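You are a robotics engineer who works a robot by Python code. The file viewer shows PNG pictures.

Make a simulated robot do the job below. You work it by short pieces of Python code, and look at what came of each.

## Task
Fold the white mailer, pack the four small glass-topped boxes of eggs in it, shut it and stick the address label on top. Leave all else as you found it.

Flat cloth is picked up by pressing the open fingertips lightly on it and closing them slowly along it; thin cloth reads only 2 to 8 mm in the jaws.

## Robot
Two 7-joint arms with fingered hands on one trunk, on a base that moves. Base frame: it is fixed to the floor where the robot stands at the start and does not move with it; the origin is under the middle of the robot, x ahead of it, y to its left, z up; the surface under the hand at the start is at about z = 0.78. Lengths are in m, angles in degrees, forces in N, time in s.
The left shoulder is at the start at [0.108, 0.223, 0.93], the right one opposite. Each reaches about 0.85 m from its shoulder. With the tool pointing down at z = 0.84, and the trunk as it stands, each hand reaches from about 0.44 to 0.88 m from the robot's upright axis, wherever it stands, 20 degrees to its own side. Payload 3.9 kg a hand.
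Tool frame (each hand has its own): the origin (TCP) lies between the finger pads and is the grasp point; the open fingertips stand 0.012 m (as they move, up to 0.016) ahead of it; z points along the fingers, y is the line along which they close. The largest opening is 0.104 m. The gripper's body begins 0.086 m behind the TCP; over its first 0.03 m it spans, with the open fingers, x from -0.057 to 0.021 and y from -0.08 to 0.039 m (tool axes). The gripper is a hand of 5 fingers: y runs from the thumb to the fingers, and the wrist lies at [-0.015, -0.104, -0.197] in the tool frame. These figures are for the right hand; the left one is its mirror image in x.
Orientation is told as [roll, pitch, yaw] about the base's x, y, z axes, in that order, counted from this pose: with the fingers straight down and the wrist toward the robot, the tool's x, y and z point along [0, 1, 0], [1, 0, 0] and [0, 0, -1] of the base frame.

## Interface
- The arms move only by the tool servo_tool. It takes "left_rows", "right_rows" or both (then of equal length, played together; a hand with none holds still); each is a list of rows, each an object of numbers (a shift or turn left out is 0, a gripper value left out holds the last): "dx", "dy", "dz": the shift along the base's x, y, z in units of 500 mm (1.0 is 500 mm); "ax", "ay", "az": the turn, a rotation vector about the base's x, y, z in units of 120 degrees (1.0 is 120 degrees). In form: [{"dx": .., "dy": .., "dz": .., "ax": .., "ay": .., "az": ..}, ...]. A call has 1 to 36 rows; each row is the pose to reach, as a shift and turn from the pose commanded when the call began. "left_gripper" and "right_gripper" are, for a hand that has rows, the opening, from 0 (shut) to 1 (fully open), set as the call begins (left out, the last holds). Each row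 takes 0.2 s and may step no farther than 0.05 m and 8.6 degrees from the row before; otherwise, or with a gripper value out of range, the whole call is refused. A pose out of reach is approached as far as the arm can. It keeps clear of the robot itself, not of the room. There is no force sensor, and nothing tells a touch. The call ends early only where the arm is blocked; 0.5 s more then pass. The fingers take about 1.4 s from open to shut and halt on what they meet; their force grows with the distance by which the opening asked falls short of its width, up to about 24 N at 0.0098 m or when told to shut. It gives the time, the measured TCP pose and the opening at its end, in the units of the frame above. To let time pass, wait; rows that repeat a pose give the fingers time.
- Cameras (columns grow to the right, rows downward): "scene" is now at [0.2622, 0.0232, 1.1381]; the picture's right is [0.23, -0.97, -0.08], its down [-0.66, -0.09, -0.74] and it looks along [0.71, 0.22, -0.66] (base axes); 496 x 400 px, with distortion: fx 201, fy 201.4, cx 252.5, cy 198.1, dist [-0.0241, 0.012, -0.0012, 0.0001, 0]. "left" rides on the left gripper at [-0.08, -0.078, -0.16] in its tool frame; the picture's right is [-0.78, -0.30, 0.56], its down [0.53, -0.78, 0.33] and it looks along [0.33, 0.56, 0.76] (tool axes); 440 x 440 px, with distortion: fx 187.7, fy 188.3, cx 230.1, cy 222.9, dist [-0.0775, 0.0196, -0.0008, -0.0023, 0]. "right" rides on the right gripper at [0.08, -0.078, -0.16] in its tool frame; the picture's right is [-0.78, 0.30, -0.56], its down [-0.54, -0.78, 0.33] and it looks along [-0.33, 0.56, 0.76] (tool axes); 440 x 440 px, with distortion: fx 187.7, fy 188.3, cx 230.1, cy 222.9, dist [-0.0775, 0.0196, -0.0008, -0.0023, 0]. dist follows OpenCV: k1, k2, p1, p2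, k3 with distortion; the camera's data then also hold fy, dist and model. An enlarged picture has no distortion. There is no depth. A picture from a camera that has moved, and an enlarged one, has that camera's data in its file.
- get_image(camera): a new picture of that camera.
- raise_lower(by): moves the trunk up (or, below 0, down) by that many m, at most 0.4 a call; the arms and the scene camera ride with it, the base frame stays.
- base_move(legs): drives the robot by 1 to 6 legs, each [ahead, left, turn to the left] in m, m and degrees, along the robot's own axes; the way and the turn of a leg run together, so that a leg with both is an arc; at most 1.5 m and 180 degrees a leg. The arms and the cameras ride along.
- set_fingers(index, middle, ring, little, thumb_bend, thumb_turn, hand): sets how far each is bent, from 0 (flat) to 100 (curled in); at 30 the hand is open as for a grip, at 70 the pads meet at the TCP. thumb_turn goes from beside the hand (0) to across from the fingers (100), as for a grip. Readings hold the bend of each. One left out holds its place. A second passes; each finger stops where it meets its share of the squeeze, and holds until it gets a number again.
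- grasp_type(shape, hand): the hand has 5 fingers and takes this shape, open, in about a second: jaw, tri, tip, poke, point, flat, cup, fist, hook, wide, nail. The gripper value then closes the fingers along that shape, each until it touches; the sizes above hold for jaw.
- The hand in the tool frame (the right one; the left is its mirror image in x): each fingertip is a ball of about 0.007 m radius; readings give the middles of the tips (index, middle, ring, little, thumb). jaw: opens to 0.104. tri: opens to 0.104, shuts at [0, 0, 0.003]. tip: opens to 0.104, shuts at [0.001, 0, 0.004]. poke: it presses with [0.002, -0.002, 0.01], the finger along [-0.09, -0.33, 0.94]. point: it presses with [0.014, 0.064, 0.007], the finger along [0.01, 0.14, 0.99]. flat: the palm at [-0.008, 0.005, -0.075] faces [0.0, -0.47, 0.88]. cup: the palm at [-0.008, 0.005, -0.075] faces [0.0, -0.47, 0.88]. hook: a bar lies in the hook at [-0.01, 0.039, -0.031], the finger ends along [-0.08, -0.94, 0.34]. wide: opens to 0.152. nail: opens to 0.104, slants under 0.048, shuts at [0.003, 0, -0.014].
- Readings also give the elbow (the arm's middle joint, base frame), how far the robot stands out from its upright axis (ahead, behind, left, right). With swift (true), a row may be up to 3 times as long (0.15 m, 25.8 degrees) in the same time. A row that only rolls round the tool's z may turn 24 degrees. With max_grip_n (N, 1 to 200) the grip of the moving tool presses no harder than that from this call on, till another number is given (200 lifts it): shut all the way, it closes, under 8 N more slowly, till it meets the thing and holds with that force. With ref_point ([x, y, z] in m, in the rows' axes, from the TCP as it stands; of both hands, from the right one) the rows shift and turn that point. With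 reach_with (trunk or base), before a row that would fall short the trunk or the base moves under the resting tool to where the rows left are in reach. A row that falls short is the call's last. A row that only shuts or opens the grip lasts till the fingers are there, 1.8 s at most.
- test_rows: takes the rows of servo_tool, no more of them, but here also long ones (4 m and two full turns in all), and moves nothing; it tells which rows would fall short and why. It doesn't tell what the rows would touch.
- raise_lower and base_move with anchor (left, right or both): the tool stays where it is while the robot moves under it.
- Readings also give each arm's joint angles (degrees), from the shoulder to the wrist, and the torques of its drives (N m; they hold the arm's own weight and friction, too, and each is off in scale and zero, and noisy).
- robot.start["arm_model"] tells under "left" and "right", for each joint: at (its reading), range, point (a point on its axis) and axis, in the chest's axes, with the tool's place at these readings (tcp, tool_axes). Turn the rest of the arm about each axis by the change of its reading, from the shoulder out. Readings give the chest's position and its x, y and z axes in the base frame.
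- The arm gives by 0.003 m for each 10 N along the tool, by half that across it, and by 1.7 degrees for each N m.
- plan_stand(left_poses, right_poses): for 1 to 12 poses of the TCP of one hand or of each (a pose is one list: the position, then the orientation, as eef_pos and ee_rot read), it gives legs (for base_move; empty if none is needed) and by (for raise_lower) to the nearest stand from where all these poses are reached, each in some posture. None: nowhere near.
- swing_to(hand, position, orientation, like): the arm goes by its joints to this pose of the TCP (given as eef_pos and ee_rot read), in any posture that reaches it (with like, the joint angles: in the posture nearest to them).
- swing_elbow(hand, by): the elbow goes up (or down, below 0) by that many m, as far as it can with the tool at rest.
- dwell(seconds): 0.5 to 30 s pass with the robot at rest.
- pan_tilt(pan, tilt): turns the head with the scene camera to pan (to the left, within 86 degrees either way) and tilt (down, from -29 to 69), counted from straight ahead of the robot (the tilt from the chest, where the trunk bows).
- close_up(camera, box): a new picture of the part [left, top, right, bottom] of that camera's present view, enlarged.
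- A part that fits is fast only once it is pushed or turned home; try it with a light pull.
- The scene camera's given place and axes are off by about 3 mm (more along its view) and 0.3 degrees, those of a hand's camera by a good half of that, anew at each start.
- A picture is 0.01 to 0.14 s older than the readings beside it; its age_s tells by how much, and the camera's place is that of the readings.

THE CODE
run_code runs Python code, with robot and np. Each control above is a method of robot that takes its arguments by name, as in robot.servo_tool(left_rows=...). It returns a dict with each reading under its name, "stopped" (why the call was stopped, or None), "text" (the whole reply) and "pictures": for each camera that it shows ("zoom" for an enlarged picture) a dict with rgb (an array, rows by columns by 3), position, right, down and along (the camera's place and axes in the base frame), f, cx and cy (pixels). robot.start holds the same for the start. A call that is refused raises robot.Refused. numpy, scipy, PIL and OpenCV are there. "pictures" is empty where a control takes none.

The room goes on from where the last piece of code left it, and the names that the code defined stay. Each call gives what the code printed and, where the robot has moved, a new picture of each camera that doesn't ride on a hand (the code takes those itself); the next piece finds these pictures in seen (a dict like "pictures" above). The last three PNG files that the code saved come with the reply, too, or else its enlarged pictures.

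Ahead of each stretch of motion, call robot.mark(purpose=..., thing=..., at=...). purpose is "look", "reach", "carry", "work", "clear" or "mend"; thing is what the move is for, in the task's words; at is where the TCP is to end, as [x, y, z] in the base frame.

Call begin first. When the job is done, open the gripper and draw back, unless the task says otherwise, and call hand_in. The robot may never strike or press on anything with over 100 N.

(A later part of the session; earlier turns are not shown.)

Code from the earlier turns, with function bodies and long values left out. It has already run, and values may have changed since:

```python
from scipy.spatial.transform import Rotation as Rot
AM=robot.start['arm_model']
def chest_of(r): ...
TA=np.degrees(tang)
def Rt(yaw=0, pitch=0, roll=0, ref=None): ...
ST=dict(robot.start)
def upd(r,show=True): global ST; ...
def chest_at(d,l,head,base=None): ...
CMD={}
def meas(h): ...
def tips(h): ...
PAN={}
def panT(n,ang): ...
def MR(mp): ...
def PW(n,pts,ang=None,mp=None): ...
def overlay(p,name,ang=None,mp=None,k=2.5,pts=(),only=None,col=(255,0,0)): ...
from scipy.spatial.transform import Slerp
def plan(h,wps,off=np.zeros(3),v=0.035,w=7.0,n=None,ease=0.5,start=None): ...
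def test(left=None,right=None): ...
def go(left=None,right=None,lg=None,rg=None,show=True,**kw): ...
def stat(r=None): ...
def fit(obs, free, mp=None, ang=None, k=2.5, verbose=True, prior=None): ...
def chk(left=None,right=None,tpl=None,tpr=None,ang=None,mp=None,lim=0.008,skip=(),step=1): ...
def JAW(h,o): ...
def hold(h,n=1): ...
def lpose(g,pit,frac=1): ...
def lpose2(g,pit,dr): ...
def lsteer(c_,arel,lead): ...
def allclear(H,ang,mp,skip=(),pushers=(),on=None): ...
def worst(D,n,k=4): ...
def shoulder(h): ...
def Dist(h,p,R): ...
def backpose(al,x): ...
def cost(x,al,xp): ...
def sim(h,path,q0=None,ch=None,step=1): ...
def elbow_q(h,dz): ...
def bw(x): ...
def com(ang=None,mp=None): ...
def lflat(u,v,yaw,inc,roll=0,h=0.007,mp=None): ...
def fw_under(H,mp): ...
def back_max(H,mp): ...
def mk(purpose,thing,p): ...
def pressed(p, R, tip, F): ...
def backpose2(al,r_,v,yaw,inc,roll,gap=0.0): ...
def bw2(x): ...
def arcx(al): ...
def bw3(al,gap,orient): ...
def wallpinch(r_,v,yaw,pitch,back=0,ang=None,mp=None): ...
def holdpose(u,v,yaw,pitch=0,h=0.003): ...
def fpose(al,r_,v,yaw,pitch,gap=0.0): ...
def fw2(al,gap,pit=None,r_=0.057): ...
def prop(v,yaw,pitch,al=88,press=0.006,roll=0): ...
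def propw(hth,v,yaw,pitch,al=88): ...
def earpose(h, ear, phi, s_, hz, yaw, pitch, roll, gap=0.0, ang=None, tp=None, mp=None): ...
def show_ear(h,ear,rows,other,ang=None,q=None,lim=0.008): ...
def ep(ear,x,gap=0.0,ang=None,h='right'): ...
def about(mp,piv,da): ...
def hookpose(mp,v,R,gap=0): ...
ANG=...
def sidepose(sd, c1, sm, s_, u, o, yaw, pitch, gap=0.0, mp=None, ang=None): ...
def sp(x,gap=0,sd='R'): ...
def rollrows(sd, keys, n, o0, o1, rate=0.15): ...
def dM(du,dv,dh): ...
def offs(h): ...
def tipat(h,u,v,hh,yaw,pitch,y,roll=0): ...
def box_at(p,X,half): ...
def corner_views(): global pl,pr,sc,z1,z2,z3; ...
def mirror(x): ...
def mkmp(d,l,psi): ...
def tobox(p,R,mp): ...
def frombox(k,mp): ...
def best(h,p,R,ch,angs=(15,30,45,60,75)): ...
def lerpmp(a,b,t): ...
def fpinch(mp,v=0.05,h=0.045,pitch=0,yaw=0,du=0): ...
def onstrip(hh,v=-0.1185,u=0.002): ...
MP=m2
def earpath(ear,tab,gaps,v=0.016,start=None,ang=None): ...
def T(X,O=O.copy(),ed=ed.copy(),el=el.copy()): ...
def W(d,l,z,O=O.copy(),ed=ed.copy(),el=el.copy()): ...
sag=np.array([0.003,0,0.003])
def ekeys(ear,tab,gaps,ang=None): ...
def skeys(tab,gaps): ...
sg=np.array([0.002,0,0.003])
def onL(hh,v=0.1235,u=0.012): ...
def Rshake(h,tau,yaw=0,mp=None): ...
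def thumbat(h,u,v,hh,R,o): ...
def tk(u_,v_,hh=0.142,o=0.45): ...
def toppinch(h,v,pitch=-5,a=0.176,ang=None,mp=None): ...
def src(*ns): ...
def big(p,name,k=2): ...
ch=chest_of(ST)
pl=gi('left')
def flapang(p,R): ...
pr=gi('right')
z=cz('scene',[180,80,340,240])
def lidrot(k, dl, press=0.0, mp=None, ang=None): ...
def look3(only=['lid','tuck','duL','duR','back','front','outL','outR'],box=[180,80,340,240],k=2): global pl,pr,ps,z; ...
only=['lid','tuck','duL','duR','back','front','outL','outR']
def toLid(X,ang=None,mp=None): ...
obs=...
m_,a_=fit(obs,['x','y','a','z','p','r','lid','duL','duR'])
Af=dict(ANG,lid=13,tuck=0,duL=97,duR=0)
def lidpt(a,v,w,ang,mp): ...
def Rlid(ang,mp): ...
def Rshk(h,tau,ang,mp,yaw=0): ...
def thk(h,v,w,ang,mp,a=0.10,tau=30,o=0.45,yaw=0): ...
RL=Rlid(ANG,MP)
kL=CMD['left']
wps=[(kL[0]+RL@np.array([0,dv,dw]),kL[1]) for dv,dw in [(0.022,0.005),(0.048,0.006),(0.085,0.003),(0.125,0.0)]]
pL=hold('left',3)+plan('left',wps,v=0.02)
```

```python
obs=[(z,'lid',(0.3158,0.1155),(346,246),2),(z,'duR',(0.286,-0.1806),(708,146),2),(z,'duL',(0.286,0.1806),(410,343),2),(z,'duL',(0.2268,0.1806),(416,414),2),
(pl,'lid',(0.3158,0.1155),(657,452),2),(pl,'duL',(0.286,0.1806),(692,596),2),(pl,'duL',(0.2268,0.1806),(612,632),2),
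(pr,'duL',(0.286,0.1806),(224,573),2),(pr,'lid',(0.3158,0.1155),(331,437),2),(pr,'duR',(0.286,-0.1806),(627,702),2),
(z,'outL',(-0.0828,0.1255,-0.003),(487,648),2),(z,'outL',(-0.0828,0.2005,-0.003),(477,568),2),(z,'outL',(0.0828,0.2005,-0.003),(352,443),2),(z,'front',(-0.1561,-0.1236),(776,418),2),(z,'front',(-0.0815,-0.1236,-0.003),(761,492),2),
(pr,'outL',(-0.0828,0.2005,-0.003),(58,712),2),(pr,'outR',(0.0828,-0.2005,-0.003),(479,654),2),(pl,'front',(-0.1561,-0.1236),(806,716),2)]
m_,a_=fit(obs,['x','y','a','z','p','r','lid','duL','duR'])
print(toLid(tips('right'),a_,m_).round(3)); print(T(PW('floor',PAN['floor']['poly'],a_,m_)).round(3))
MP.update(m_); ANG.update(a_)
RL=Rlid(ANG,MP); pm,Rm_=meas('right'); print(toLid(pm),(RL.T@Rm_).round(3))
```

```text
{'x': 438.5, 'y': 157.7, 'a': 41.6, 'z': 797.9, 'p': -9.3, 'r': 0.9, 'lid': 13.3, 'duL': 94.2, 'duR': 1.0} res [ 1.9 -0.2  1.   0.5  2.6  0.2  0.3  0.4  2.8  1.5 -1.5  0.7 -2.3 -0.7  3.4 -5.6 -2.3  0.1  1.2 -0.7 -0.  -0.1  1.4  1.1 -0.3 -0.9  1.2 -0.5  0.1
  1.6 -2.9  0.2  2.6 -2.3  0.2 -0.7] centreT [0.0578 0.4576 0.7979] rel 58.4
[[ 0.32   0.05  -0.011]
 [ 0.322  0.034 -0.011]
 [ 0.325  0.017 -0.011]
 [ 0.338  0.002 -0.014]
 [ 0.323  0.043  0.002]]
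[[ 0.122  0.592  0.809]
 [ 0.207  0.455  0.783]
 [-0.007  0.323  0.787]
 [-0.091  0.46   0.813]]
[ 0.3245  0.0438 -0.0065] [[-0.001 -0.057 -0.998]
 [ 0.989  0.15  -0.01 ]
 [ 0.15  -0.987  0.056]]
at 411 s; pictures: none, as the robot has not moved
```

```python
kRl=(toLid(pm)+np.array([0,0,0.003]),RL.T@Rm_)   # grip in the lid frame
def fromlid(k,ang,mp): return PW('lid',[k[0]],ang,mp)[0],Rlid(ang,mp)@k[1]
Af=dict(ANG,lid=13.5,tuck=0)
mA=mkmp(0.068,0.440,52); mB=mkmp(0.080,0.430,12)
def kr(mp,dz=0.0):
    p,R=fromlid(kRl,Af,mp); return p+sag+np.array([0,0,dz]),R
mps=[lerpmp(mA,mB,t) for t in (0,0.33,0.66)]
pR=plan('right',[kr(m,0.002) for m in mps]+[kr(mB)],v=0.02,w=5)
kW=(W(0.0,0.225,1.115),Rt(0,-12))
pL=plan('left',[(W(-0.06,0.24,1.02),Slerp([0,1],Rot.from_matrix([CMD['left'][1],kW[1]]))(0.3).as_matrix()),kW],v=0.035,w=7)
print(len(pR),len(pL))
def mpi(i):
    t=min(1,i/(len(pR)-1)); return lerpmp(mkmp(0.06,0.455,58),mB,t)
chk(pL,pR,JAW('left',0.45),None,ang=Af,mp=mpi,lim=0.03,skip=('tuck','lid'))
sim('left',pL,step=2); sim('right',pR,step=3); test(pL,pR)
```

```text
12 13
3 {'L': {'wall:arm': 26}}
4 {'L': {'wall:arm': 25}}
5 {'L': {'wall:arm': 26}}
6 {'L': {'wall:arm': 27}}
7 {'L': {'wall:arm': 28}}
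end q {'left': array([ 86.,  51., -63.,  94.,  68., -68.,  25.]), 'right': array([  99.,   -4., -100.,   48.,   65.,  -61.,   57.])}
0 [ 38.  61. -52. 123.   8. -54. 134.] [-0.52  0.11  1.05] 
2 [ 48.  66. -54. 122.  23. -49. 115.] [-0.52  0.09  1.09] 
4 [ 58.  67. -56. 118.  39. -49.  93.] [-0.51  0.09  1.11] 
6 [ 67.  64. -59. 113.  50. -53.  72.] [-0.49  0.09  1.12] 
8 [ 75.  60. -60. 106.  59. -58.  54.] [-0.46  0.09  1.14] 
10 [ 82.  55. -62.  99.  65. -64.  37.] [-0.43  0.1   1.15] 
12 [ 86.  51. -63.  94.  68. -68.  25.] [-0.4   0.11  1.17] 
min elbow l 0.087
0 [ 95.  -1. -87.  44.  93. -57.  -4.] [-0.11  0.71  1.2 ] 
3 [ 97.   7. -93.  62.  78. -49.  22.] [-0.1   0.76  1.21] 
6 [ 98.   4. -96.  58.  71. -52.  39.] [-0.1   0.74  1.22] 
9 [ 99.  -1. -98.  52.  66. -58.  52.] [-0.11  0.71  1.22] 
11 [  99.   -4. -100.   48.   65.  -61.   57.] [-0.12  0.7   1.22] 
min elbow l 0.701
every row is in reach
left fingertips at the last pose, as now bent (base frame): [[0.474, 0.385, 1.113], [0.479, 0.401, 1.113], [0.484, 0.417, 1.117], [0.487, 0.431, 1.131], [0.417, 0.408, 1.102]]
right fingertips at the last pose, as now bent (base frame): [[0.534, 0.221, 1.022], [0.533, 0.205, 1.023], [0.532, 0.188, 1.026], [0.53, 0.174, 1.039], [0.521, 0.215, 1.022]]
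at 411 s; pictures: scene
```

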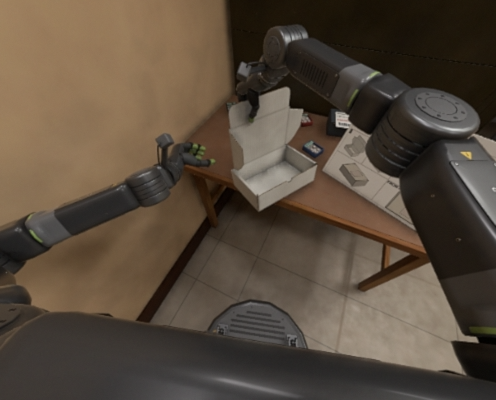

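```python
pL=plan('left',[(W(-0.025,0.235,1.03),Slerp([0,1],Rot.from_matrix([CMD['left'][1],kW[1]]))(0.35).as_matrix()),kW],v=0.035,w=7)
pR=plan('right',[kr(m,0.002) for m in mps]+[kr(mB)],v=0.02,w=4.2)
mk('carry','the mailer',pR[-1][0])
r=go(pL,pR)
MP.update(mB); ANG.update(Af)
look3(box=[200,85,360,245])
```

```text
left T [-0.0034  0.2231  1.11  ] err mm [-2.7  2.8 -5. ] deg [0.1 0.8 0.4] w 0.0468 elb [-0.41  0.11  1.18] q [ 88  52 -66  95  69 -68  26]
right T [0.1281 0.3751 1.0257] err mm [-2.8 -0.1 -1.7] deg [-0.4  0.7  0.2] w 0.0002 elb [-0.12  0.7   1.22] q [ 100   -3 -101   50   67  -61   58]
t 414.6
at 415 s; pictures: scene, a.png, b.png, c.png
```

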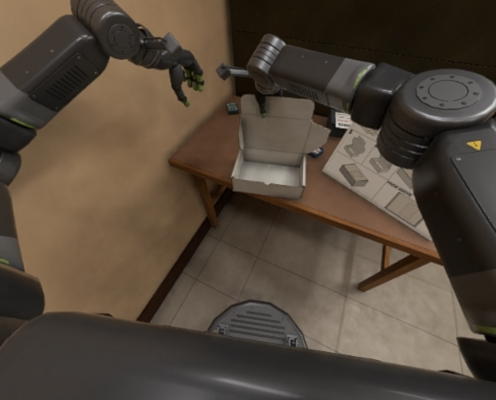

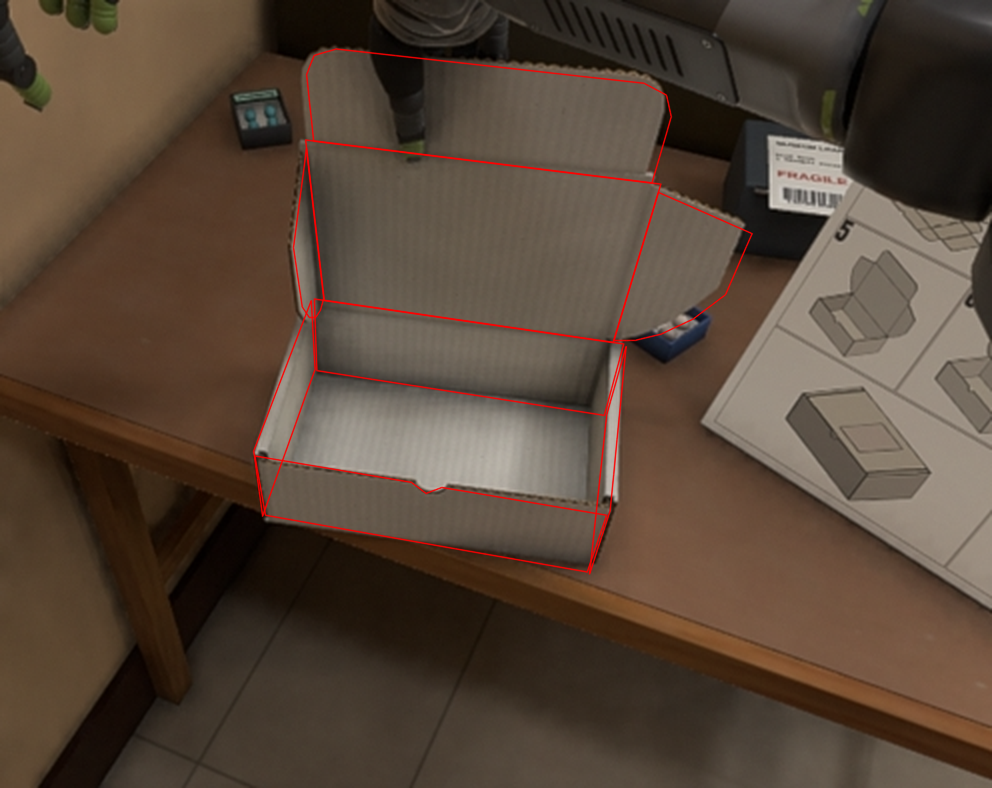

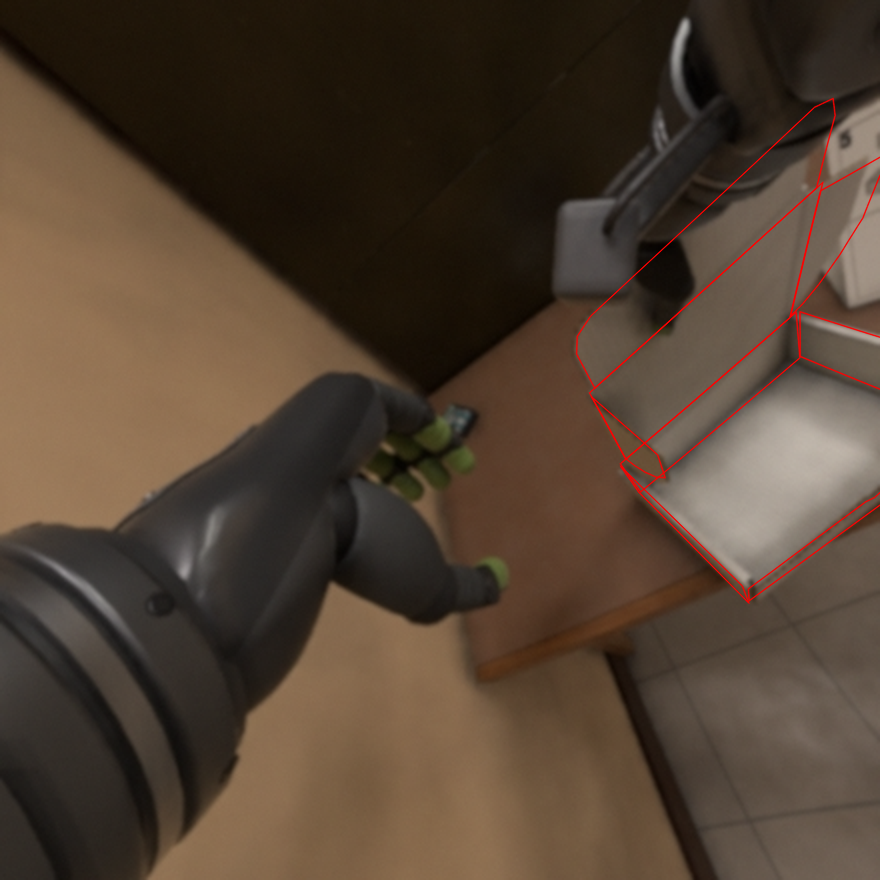

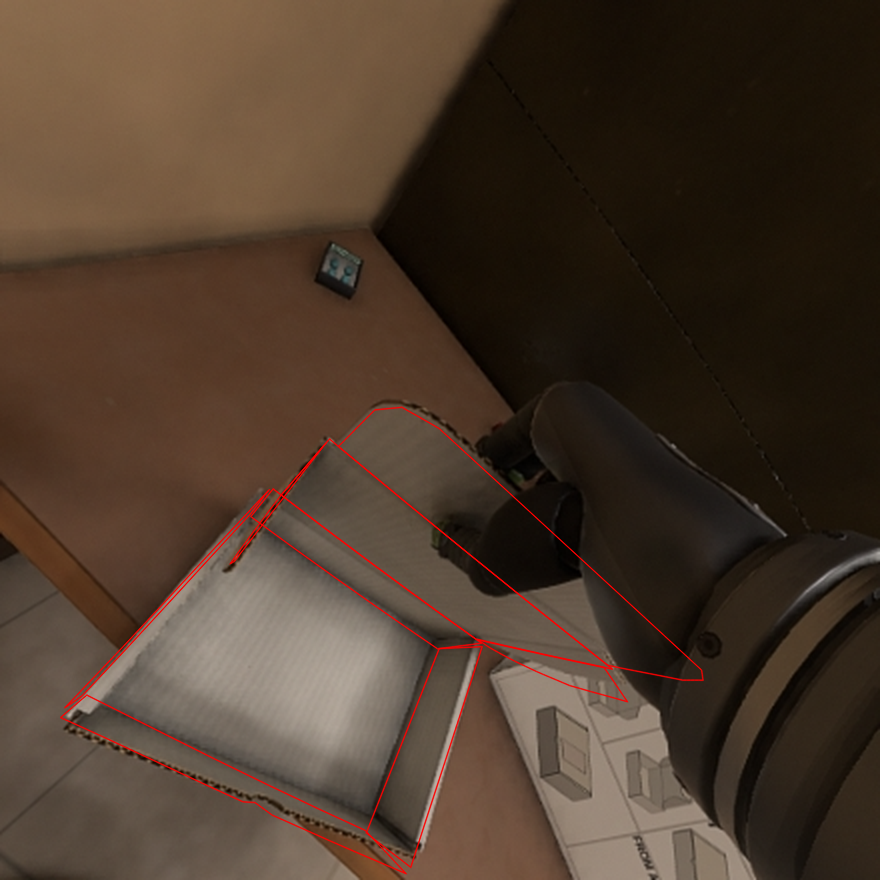

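```python
obs=[(z,'lid',(0.3158,0.1155),(303,141),2),(z,'lid',(0.3158,-0.1155),(651,175),2),(z,'duR',(0.286,-0.1806),(745,223),2),
(pr,'duL',(0.286,0.1806),(226,570),2),(pr,'lid',(0.3158,0.1155),(328,438),2),
(z,'outL',(-0.0828,0.1255,-0.003),(262,519),2),(z,'outL',(-0.0828,0.2005,-0.003),(253,457),2),(z,'outR',(-0.0828,-0.2005,-0.003),(619,500),2),(z,'outR',(0.0828,-0.2005,-0.003),(623,343),2),(z,'front',(-0.0815,-0.1236,-0.003),(591,571),2),
(pr,'outL',(-0.0828,0.2005,-0.003),(64,709),2),(pr,'outR',(0.0828,-0.2005,-0.003),(482,644),2),(pr,'front',(-0.1561,-0.1236),(416,855),2)]
m_,a_=fit(obs,['x','y','a','lid','duL','duR']); MP.update(m_); ANG.update(a_)
kR=CMD['right']; mF=mkmp(0.095,0.335,13)
RF=Rshk('right',30,ANG,mF)
kup=(kR[0]-kR[1][:,2]*0.075,kR[1]); kWR=(W(-0.02,0.67,1.13),RF)
pR=hold('right',2)+plan('right',[kup,(W(0.07,0.45,1.125),Slerp([0,1],Rot.from_matrix([kR[1],RF]))(0.25).as_matrix()),kWR],v=0.04,w=7)
print(len(pR)); chk(None,pR,None,JAW('right',0.45),lim=0.012); sim('right',pR,step=2); test(None,pR)
```

```text
{'x': 470.9, 'y': 177.5, 'a': -2.4, 'lid': 13.8, 'duL': 93.5, 'duR': 0.5} res [-1.   0.3  3.   1.1  1.2  0.   1.5 -2.8 -2.9  0.5  0.  -0.6  0.  -2.1  0.5  1.2  1.3 -2.1  0.4 -2.1 -1.4  1.5  0.9 -3.  -1.   2.1] centreT [0.083  0.4293 0.7836] rel 14.3
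14
0 {'R': {'tuck:thumb': 11}}
1 {'R': {'tuck:thumb': 11}}
end q {'left': array([ 88.,  51., -65.,  94.,  69., -67.,  25.]), 'right': array([ 93.,  82., -89., 126.,  86., -18.,  68.])}
0 [ 100.   -4. -101.   48.   67.  -60.   58.] [-0.12  0.7   1.22] 
2 [ 102.   -4. -100.   48.   68.  -61.   57.] [-0.12  0.7   1.23] 
4 [107.   3. -97.  60.  70. -65.  60.] [-0.11  0.74  1.27] 
6 [108.  24. -93.  88.  67. -62.  75.] [-0.1   0.86  1.27] 
8 [104.  42. -89. 106.  65. -53.  82.] [-0.12  0.96  1.24] 
10 [ 99.  61. -87. 119.  66. -40.  84.] [-0.17  1.05  1.21] 
12 [ 94.  78. -88. 125.  78. -22.  75.] [-0.24  1.11  1.19] 
13 [ 93.  82. -89. 126.  86. -18.  68.] [-0.26  1.12  1.18] 
min elbow l 0.7
every row is in reach
right fingertips at the last pose, as now bent (base frame): [[0.303, -0.018, 1.131], [0.304, -0.027, 1.117], [0.304, -0.039, 1.104], [0.303, -0.057, 1.099], [0.292, -0.023, 1.125]]
at 415 s; pictures: scene
```

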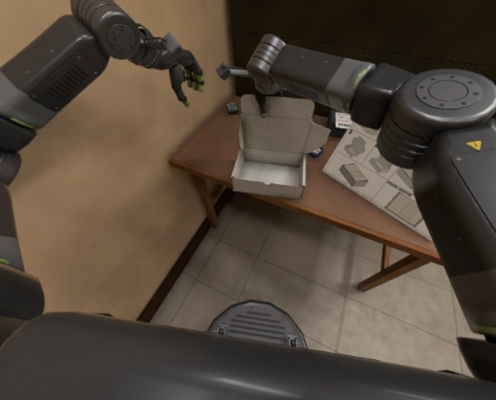

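```python
def bpose(): x,y,hd=ST['robot x, y, heading']; return np.array([x,y,0]),Rot.from_euler('z',hd,degrees=True).as_matrix()
def bmove(legs,anchor=None):
    global ch
    b0,R0_=bpose(); kw={} if anchor is None else dict(anchor=anchor)
    r=upd(robot.base_move(legs=legs,**kw),False); b1,R1_=bpose(); Q=R1_@R0_.T
    for h in('left','right'):
        if anchor not in(h,'both'): CMD[h]=(b1+Q@(CMD[h][0]-b0),Q@CMD[h][1])
    ch=chest_of(ST); stat(r); print('base T',T(b1)[:2],'head rel',round(ST['robot x, y, heading'][2]-TA,1),'stopped',r.get('stopped')); return r
def legto(d,l,head):
    b,R=bpose(); x=R.T@(W(d,l,0)-b); return [round(float(x[0]),4),round(float(x[1]),4),round(float(TA+head-ST['robot x, y, heading'][2]),2)]
mk('clear','lid of the mailer',pR[-1][0])
r=go(None,pR,rg=0.45)
mk('reach','lid of the mailer',W(0.15,0.225,1.115))
r=bmove([legto(-0.35,0.63,17.1)])
look3(box=[180,130,360,310])
```

```text
left T [-0.0024  0.2261  1.1121] err mm [-2.7 -0.4 -2.9] deg [0.2 0.8 0.4] w 0.0468 elb [-0.41  0.11  1.18] q [ 88  52 -66  95  69 -67  26]
right T [-0.0249  0.6728  1.1249] err mm [-5.5 -1.3 -5.1] deg [-0.4  0.5  0.5] w 0.046 elb [-0.27  1.13  1.18] q [ 82  83 -77 127  88 -20  66]
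t 420.0 
left T [0.1448 0.2286 1.1104] err mm [ 2.   0.2 -4.6] deg [0.1 0.8 0.8] w 0.0468 elb [-0.26  0.11  1.18] q [ 88  52 -66  95  69 -67  26]
right T [0.122  0.6765 1.1237] err mm [ 1.4 -2.8 -6.3] deg [-0.4  0.6  0.8] w 0.046 elb [-0.12  1.13  1.18] q [ 82  83 -77 127  88 -20  65]
t 421.8 
base T [-0.3557  0.6281] head rel 16.7 stopped None
at 422 s; pictures: scene, a.png, b.png, c.png
```

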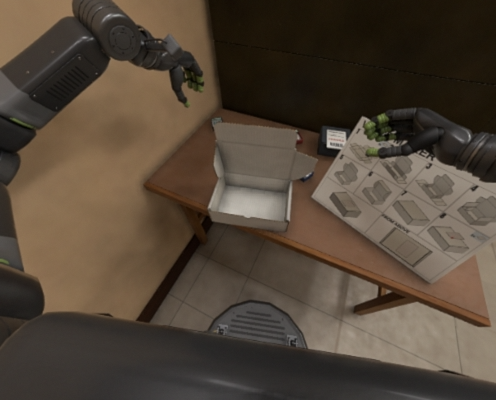

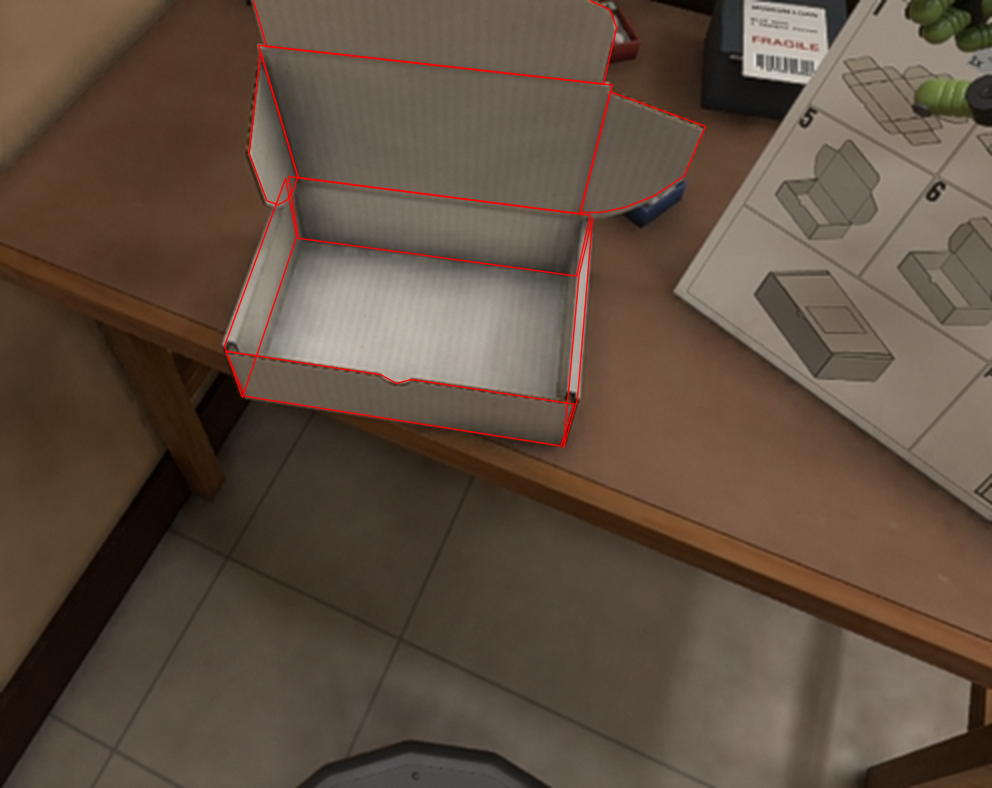

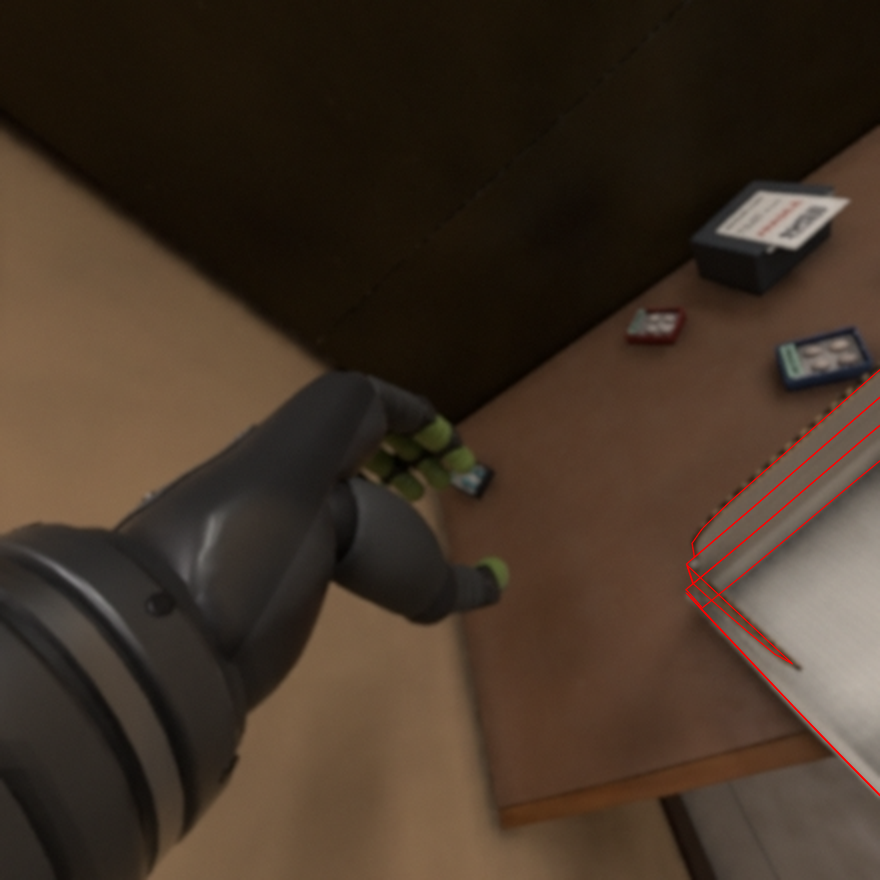

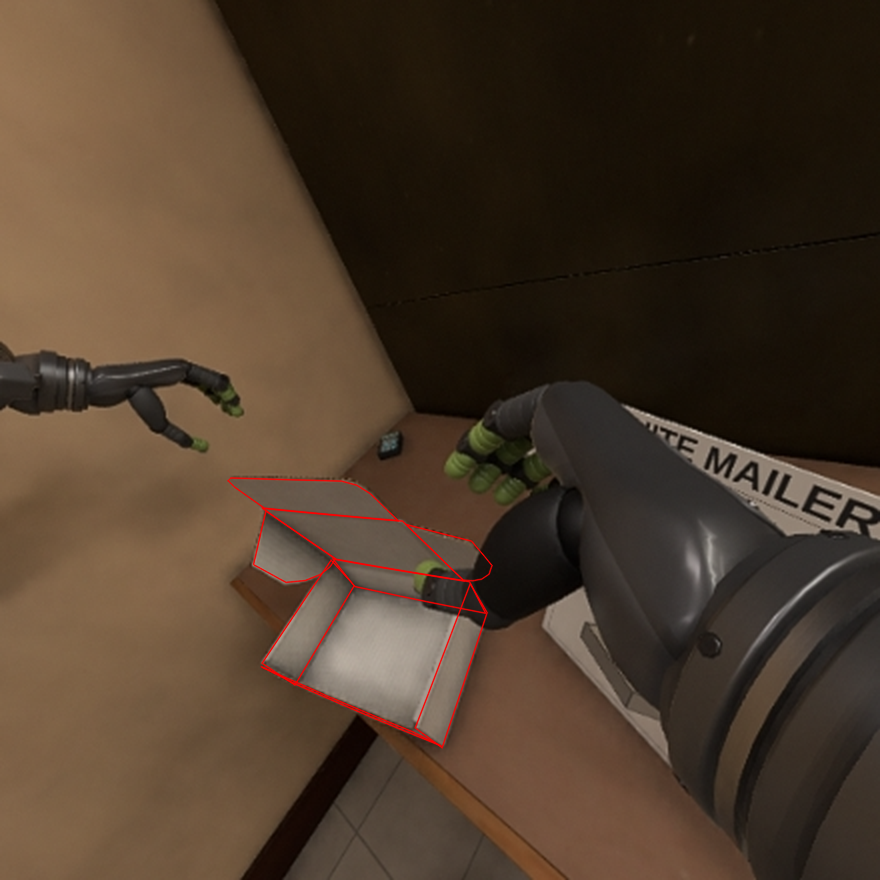

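```python
for h,e in(('left',(-0.0027,-0.0004)),('right',(-0.005,-0.0013))):
    p,R=meas(h); CMD[h]=(np.r_[p[:2]-np.array(e),CMD[h][0][2]],Rot.from_euler('z',0.35,degrees=True).as_matrix()@CMD[h][1])
def bmove(legs,anchor=None):
    global ch
    old={h:(meas(h),CMD[h]) for h in('left','right')}; kw={} if anchor is None else dict(anchor=anchor)
    r=upd(robot.base_move(legs=legs,**kw),False)
    for h in('left','right'):
        if anchor not in(h,'both'):
            (p0,R0_),(pc,Rc)=old[h]; p1,R1_=meas(h); a=Rot.from_matrix(R1_@R0_.T).as_rotvec()[2]; Q=Rot.from_euler('z',a).as_matrix()
            q=p1+Q@(pc-p0); CMD[h]=(np.r_[q[:2],pc[2]],Q@Rc)
    ch=chest_of(ST); stat(r); print('base T',T(bpose()[0])[:2],'head rel',round(ST['robot x, y, heading'][2]-TA,1),'stopped',r.get('stopped')); return r
def lpinch(mp,ang=None,v=-0.04,a=0.170,dz=0.0):
    return lidpt(a,v,-0.0015,ang or ANG,mp)+sag+np.array([0,0,dz]),Rt(-7,-10,0,ref=mp['a'])
k0=lpinch(MP); pre=(k0[0]-k0[1][:,2]*0.088,k0[1])
pL=plan('left',[(pre[0]+dM(0,0.06,0.008),pre[1]),pre,k0],v=0.035); print(len(pL))
chk(pL,None,JAW('left',0.45),None,lim=0.02); sim('left',pL,step=3)
mF=mkmp(0.10,0.335,13)
kk=[thk('right',v_,w_,ANG,mF) for v_,w_ in[(-0.215,-0.005),(-0.20,-0.022),(-0.168,-0.022),(-0.167,0.0),(-0.162,0.017),(-0.148,0.033),(-0.127,0.042),(-0.10,0.043),(-0.080,0.040)]]
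pR=plan('right',[(W(0.16,0.62,1.04),kk[0][1])]+kk,v=0.03); print(len(pR))
chk([lpinch(mF)],pR,JAW('left',0),JAW('right',0.45),mp=mF,lim=0.03,skip=('tuck','lid','duR')); sim('right',pR,step=3)
```

```text
11
8 {'L': {'tuck:thumbT': 17}}
9 {'L': {'tuck:thumbT': 18}}
10 {'L': {'tuck:palm': 14, 'tuck:little': 16, 'tuck:thumb': 15, 'tuck:thumbT': 18}}
end q {'left': array([ 86.,  27., -79., 106.,  44., -82.,  69.]), 'right': array([ 82.,  82., -77., 126.,  85., -20.,  68.])}
0 [ 89.  51. -67.  96.  68. -67.  29.] [-0.26  0.12  1.18] 
3 [ 92.  43. -69. 106.  59. -79.  49.] [-0.22  0.14  1.19] 
6 [ 94.  30. -72. 108.  55. -88.  64.] [-0.16  0.19  1.2 ] 
9 [ 87.  27. -78. 106.  45. -83.  68.] [-0.15  0.2   1.16] 
10 [ 86.  27. -79. 106.  44. -82.  69.] [-0.15  0.2   1.16] 
min elbow l 0.117
16
end q {'left': array([ 82.,  37., -72., 102.,  47., -73.,  53.]), 'right': array([ 52.,  25., -63.,  92.,  25., -27.,  93.])}
0 [ 80.  80. -77. 125.  80. -19.  71.] [-0.1   1.12  1.17] 
3 [ 66.  69. -74. 118.  55. -15.  87.] [-0.06  1.09  1.13] 
6 [ 65.  54. -76. 102.  52. -13.  85.] [-0.02  1.03  1.09] 
9 [ 72.  40. -86.  84.  57.  -6.  81.] [0.02 0.96 1.09] 
12 [ 55.  36. -66.  94.  34. -20.  90.] [-0.    0.94  1.02] 
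15 [ 52.  25. -63.  92.  25. -27.  93.] [-0.01  0.89  0.99] 
min elbow l 0.886
at 422 s; pictures: none, as the robot has not moved
```

```python
mk('reach','lid of the mailer',k0[0])
r=go(pL,None,lg=0.45,show=False)
r=go(hold('left',1),None,lg=0.0,show=False); print(toLid(tips('left')).round(3))
pL2=plan('left',[lpinch(lerpmp(MP,mF,0.3),dz=0.002),lpinch(lerpmp(MP,mF,0.8),dz=0.002),lpinch(mF,dz=-0.002)],v=0.022)
pR2=plan('right',[(W(0.16,0.63,1.04),kk[0][1]),(kk[0][0]+dM(0,-0.02,0.005)+sg,kk[0][1])],v=0.033)
print(len(pL2),len(pR2))
mk('carry','the mailer',pL2[-1][0])
r=go(pL2,hold('right',1)+pR2)
MP.update(mF)
look3(box=[140,100,320,280])
```

```text
[[ 0.321 -0.048 -0.001]
 [ 0.324 -0.028 -0.004]
 [ 0.324 -0.011 -0.005]
 [ 0.337  0.005 -0.007]
 [ 0.323 -0.038  0.009]]
6 9
left T [0.1632 0.3595 1.0259] err mm [-1.7  1.8 -0.8] deg [0.  0.7 0.5] w 0.0001 elb [-0.19  0.16  1.15] q [ 84  38 -76 102  48 -72  56]
right T [0.2472 0.5486 0.9685] err mm [-9.4 -3.2 -4.5] deg [-0.3  0.5  0.5] w 0.046 elb [0.01 1.   1.11] q [ 74  48 -90  90  66  -3  74]
t 430.0
at 430 s; pictures: scene, a.png, b.png, c.png
```

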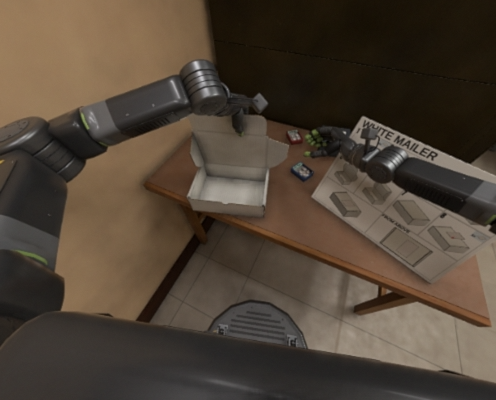

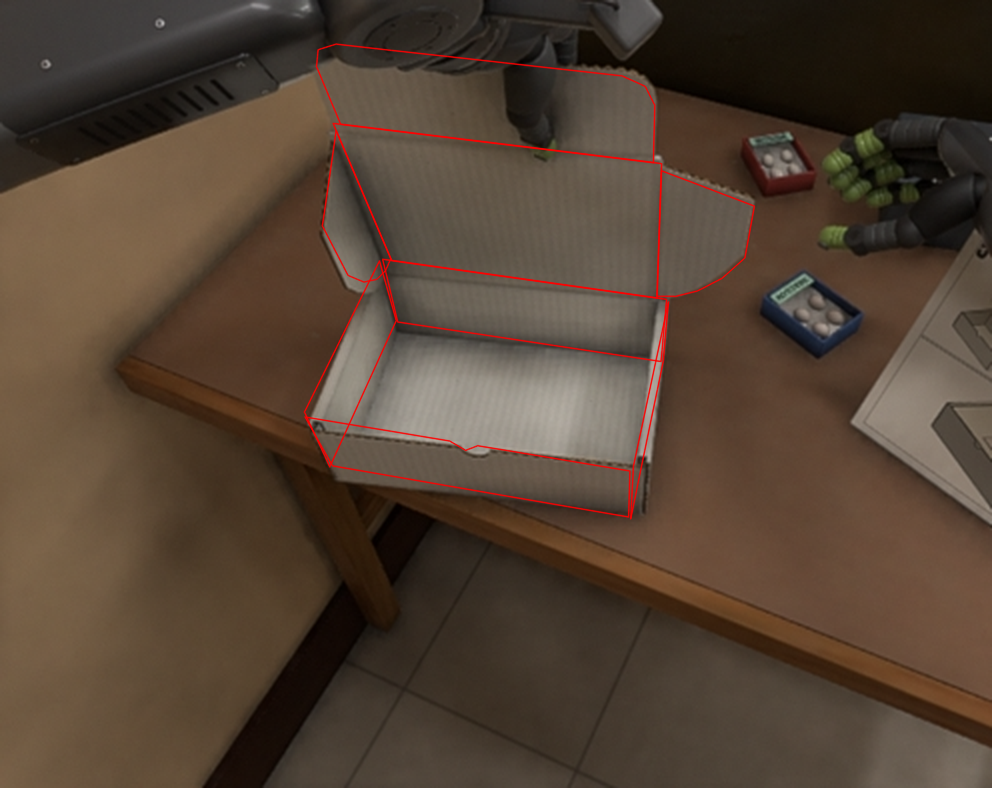

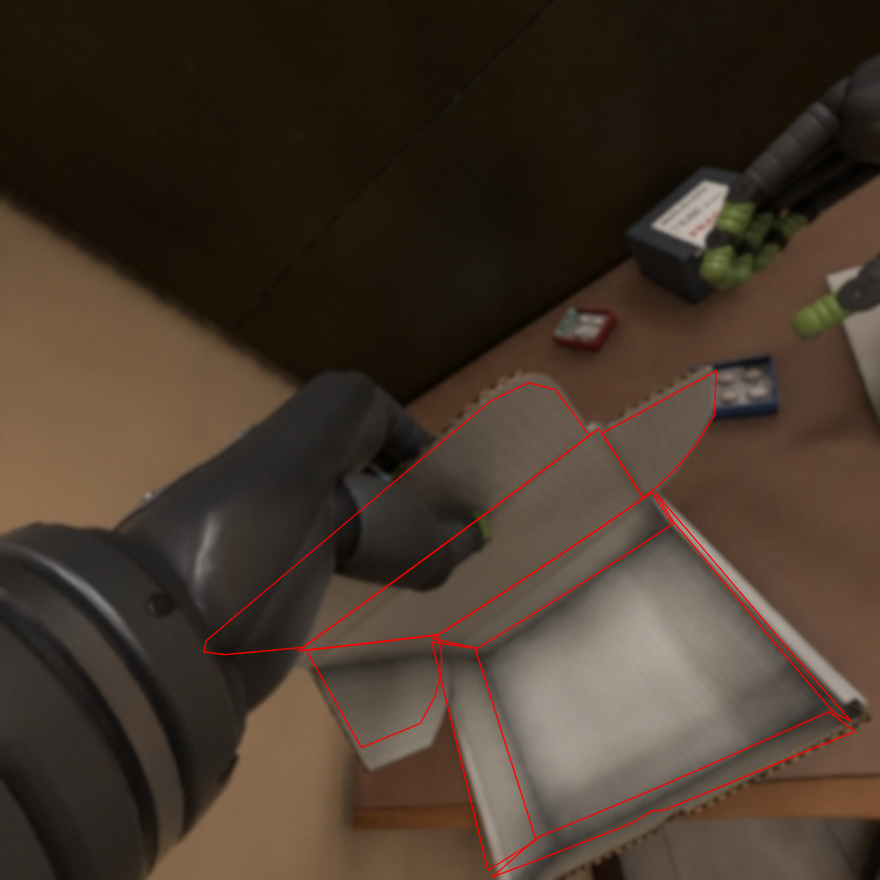

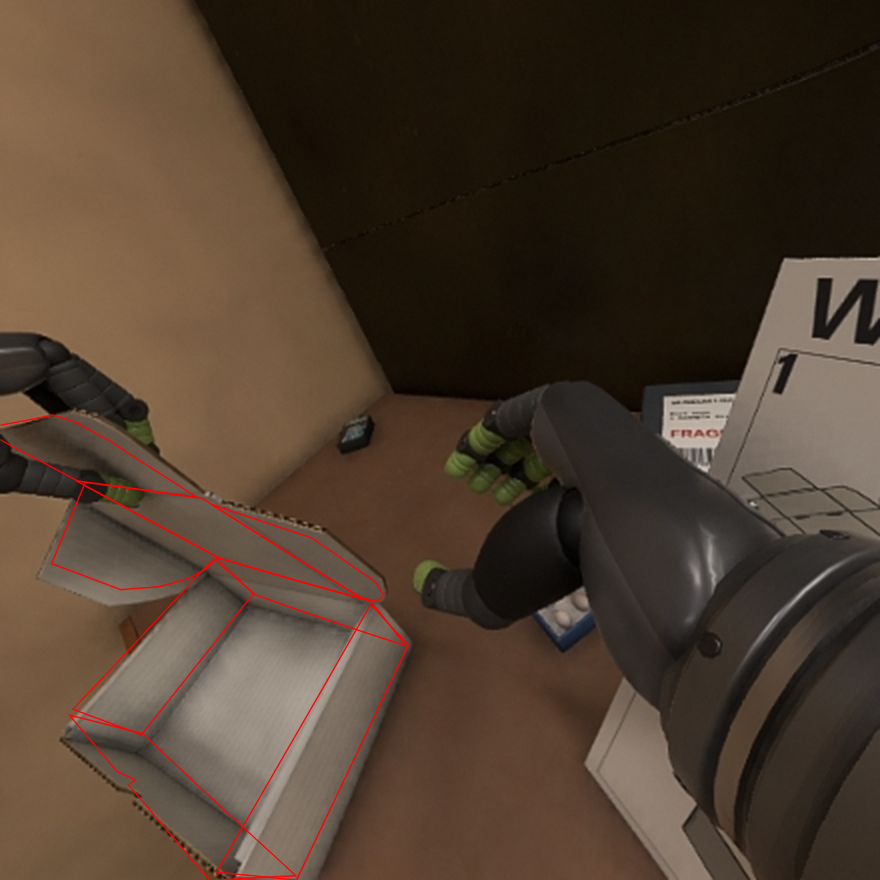

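```python
obs=[(z,'lid',(0.3158,0.1155),(334,129),2),(z,'lid',(0.3158,-0.1155),(659,157),2),(z,'duR',(0.286,-0.1806),(754,199),2),(z,'duR',(0.2268,-0.1806),(746,254),2),
(pl,'duR',(0.286,-0.1806),(714,368),2),(pl,'lid',(0.3158,-0.1155),(594,424),2),(pl,'duL',(0.286,0.1806),(369,770),2),(pl,'duL',(0.2268,0.1806),(430,745),2),
(pr,'duL',(0.286,0.1806),(37,579),2),(pr,'lid',(0.3158,-0.1155),(209,493),2),(pr,'duR',(0.286,-0.1806),(325,530),2),
(z,'outL',(-0.0828,0.1255,-0.003),(335,481),2),(z,'outL',(-0.0828,0.2005,-0.003),(310,425),2),(z,'outR',(-0.0828,-0.2005,-0.003),(653,461),2),(z,'outR',(0.0828,-0.2005,-0.003),(670,299),2),(z,'front',(-0.0815,-0.1236,-0.003),(645,514),2),
(pr,'front',(-0.1561,0.1236),(61,740),2),(pl,'front',(-0.1561,-0.1236),(869,715),2)]
m_,a_=fit(obs,['x','y','a','lid','duL','duR']); MP.update(m_); ANG.update(a_)
print(toLid(tips('left')).round(3)); print(toLid(tips('right')).round(3))
```

```text
{'x': 509.5, 'y': 257.4, 'a': 0.3, 'lid': 13.7, 'duL': 91.9, 'duR': 3.7} res [-2.6  2.6  2.7  1.3  1.1  1.4 -0.3 -0.1 -1.8 -1.7  1.2 -1.5 -0.3 -0.7 -1.5 -2.3 -0.4 -1.1 -0.5 -0.3 -2.6  0.5 -0.6  0.4 -0.8  1.4  0.5  1.3  0.9
 -0.5 -1.   1.7 -2.3 -1.2 -0.5 -1.9] centreT [0.0969 0.3416 0.7836] rel 17.1
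[[ 0.321 -0.044 -0.008]
 [ 0.324 -0.027 -0.009]
 [ 0.325 -0.009 -0.009]
 [ 0.336  0.005 -0.013]
 [ 0.324 -0.036  0.004]]
[[ 0.268 -0.238 -0.048]
 [ 0.253 -0.246 -0.048]
 [ 0.241 -0.257 -0.047]
 [ 0.236 -0.276 -0.049]
 [ 0.264 -0.238  0.013]]
at 430 s; pictures: none, as the robot has not moved
```

```python
oR=np.array([0.007,0.002,0.004])
def rk(v_,w_,a=0.102): k=thk('right',v_,w_,ANG,MP,a=a); return k[0]+oR,k[1]
wp=[(-0.205,-0.012),(-0.185,-0.019),(-0.169,-0.014),(-0.167,0.0),(-0.162,0.019),(-0.148,0.036),(-0.127,0.046),(-0.10,0.045),(-0.081,0.039)]
pR=plan('right',[rk(*w_) for w_ in wp],v=0.016); print(len(pR))
chk(hold('left'),pR,None,None,lim=0.02,skip=('tuck','lid','duR'))
kL=CMD['left']; pL=[(kL[0]+np.array([0,0,-0.004*t]),kL[1]) for t in(0.3,0.7,1)]
mk('work','right dust flap of the mailer',pR[-1][0])
r=go(pL,pR)
print(toLid(tips('right')).round(3)); ANG['duR']=138
look3(box=[140,100,320,280])
```

```text
14
end q {'left': array([ 84.,  37., -76., 101.,  48., -71.,  55.]), 'right': array([ 53.,  24., -60.,  87.,  42., -25.,  75.])}
left T [0.1622 0.3594 1.0223] err mm [-2.6  2.2 -0.4] deg [0.  0.6 0.4] w 0.0001 elb [-0.2   0.16  1.15] q [ 84  38 -77 102  48 -71  56]
right T [0.1765 0.4018 0.9589] err mm [-7.4  0.7 -3.9] deg [-0.4  0.5  0.7] w 0.0488 elb [0.   0.89 1.02] q [ 56  26 -67  89  38 -22  83]
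t 433.3 
[[ 0.263 -0.075 -0.022]
 [ 0.248 -0.083 -0.023]
 [ 0.236 -0.094 -0.023]
 [ 0.23  -0.112 -0.025]
 [ 0.26  -0.078  0.042]]
at 433 s; pictures: scene, a.png, b.png, c.png
```

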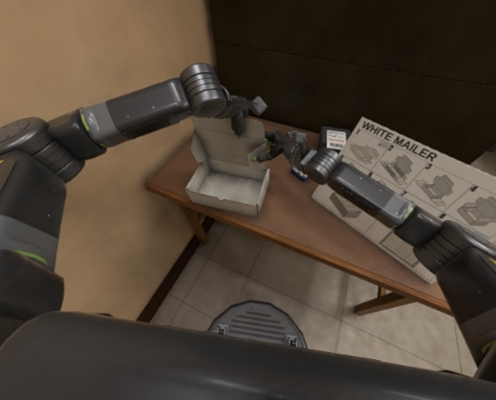

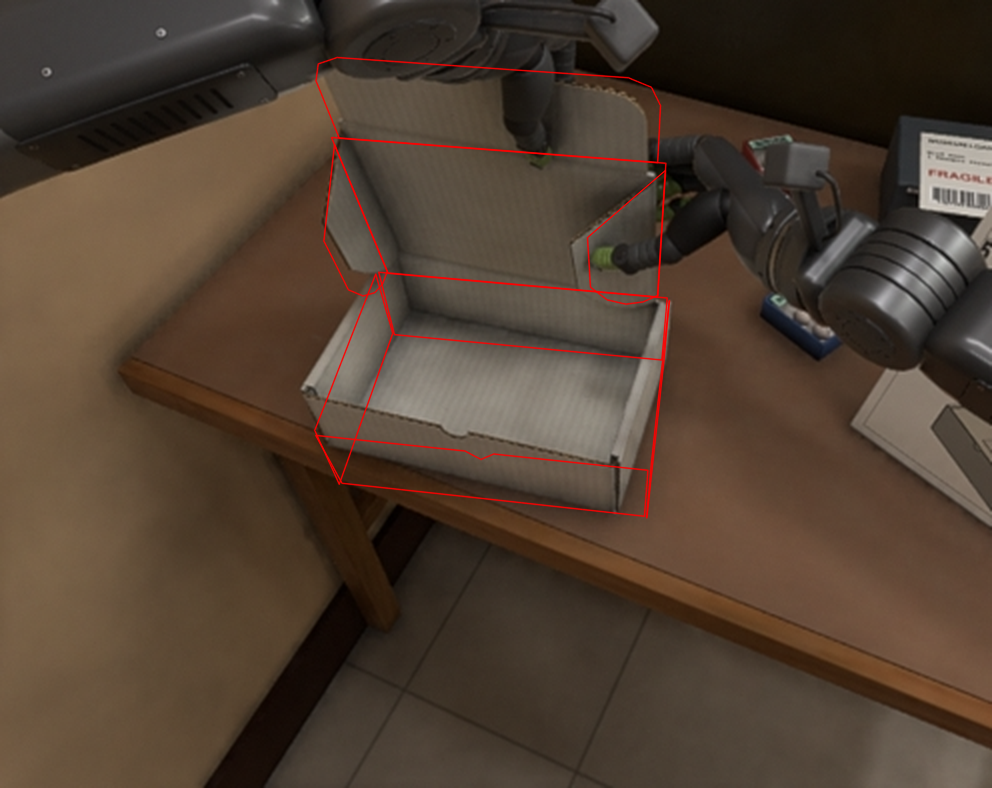

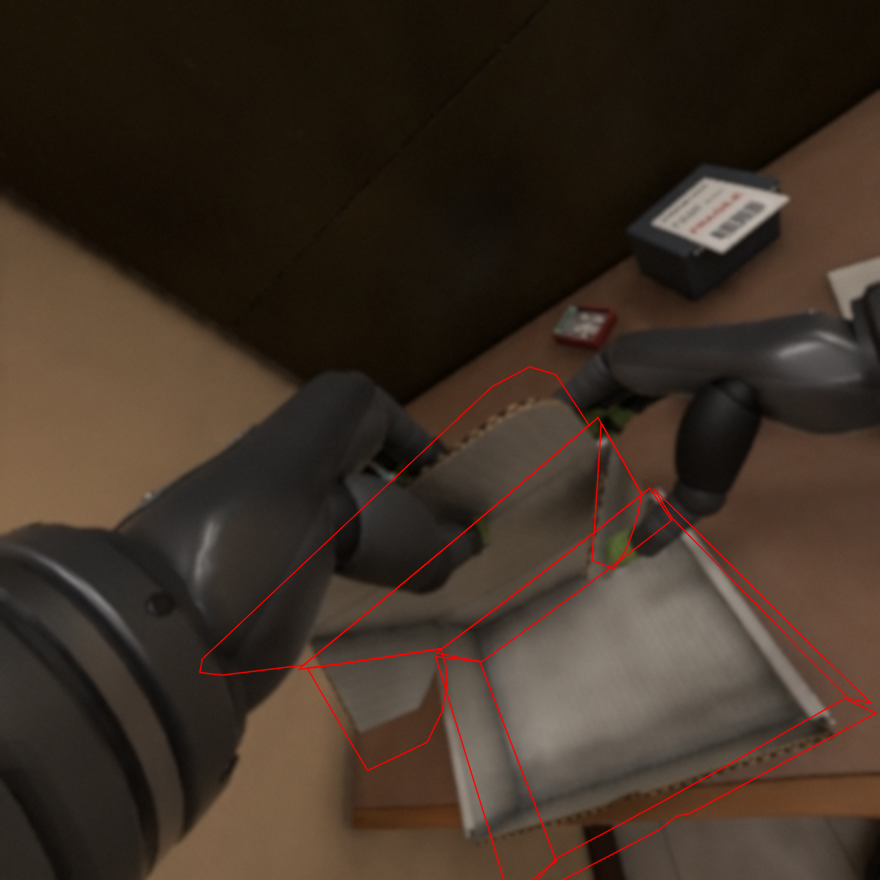

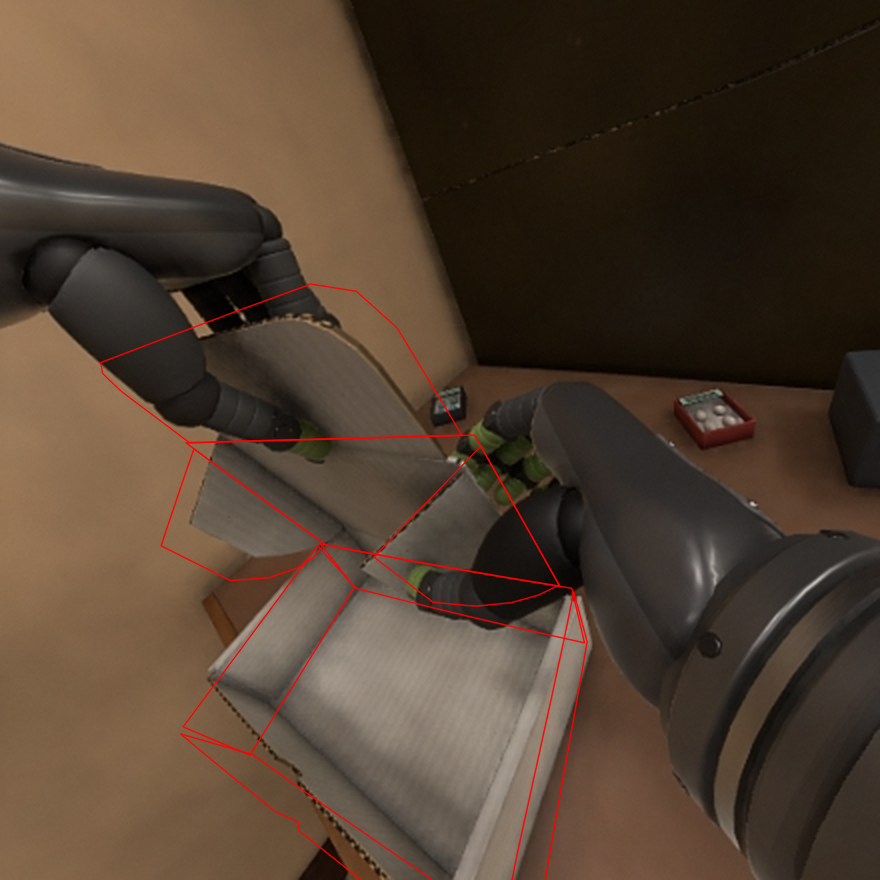

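```python
obs=[(z,'lid',(0.3158,0.1155),(340,118),2),(z,'lid',(0.3158,-0.1155),(652,174),2),(z,'duR',(0.286,-0.1806),(570,243),2),(z,'duR',(0.2268,-0.1806),(575,287),2),
(pl,'duR',(0.286,-0.1806),(586,578),2),(pl,'lid',(0.3158,-0.1155),(604,441),2),(pl,'duL',(0.286,0.1806),(361,732),2),(pl,'duL',(0.2268,0.1806),(420,706),2),
(pr,'duL',(0.286,0.1806),(190,522),2),(pr,'lid',(0.3158,-0.1155),(457,460),2),(pr,'duR',(0.286,-0.1806),(362,566),2),
(z,'outL',(-0.0828,0.1255,-0.003),(325,443),2),(z,'outL',(-0.0828,0.2005,-0.003),(301,389),2),(z,'outR',(-0.0828,-0.2005,-0.003),(626,459),2),(z,'outR',(0.0828,-0.2005,-0.003),(671,303),2),(z,'front',(-0.0815,-0.1236,-0.003),(615,511),2),
(pr,'front',(-0.1561,0.1236),(209,680),2),(pl,'front',(-0.1561,-0.1236),(834,728),2)]
m_,a_=fit(obs,['x','y','a','lid','duL','duR']); MP.update(m_); ANG.update(a_)
print(toLid(tips('left')).round(3)); print(toLid(tips('right')).round(3)); print(toLid(meas('right')[0]).round(4)); RL=Rlid(ANG,MP); print((RL.T@meas('right')[1]).round(2))
```

```text
{'x': 527.1, 'y': 267.5, 'a': -7.3, 'lid': 18.4, 'duL': 94.3, 'duR': 137.2} res [-1.8  2.5  2.   1.   2.1  0.6  3.4  0.4 -1.1 -1.3  0.3 -0.3  0.3 -0.2 -1.6 -0.8  0.5  1.1 -1.5 -0.5  0.6 -0.9  0.   1.2 -0.5  0.4 -0.8  1.   0.7
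 -1.3  0.4  1.5 -2.8 -1.9 -1.8  1.2] centreT [0.1109 0.3269 0.7836] rel 9.5
[[ 0.32  -0.046 -0.006]
 [ 0.323 -0.03  -0.008]
 [ 0.324 -0.013 -0.008]
 [ 0.336  0.002 -0.009]
 [ 0.324 -0.04   0.004]]
[[ 0.263 -0.074 -0.024]
 [ 0.248 -0.082 -0.024]
 [ 0.235 -0.093 -0.025]
 [ 0.228 -0.111 -0.029]
 [ 0.265 -0.086  0.039]]
[ 0.2621 -0.0846  0.0052]
[[ 0.88 -0.09 -0.47]
 [ 0.48  0.14  0.87]
 [-0.01 -0.99  0.17]]
at 433 s; pictures: none, as the robot has not moved
```

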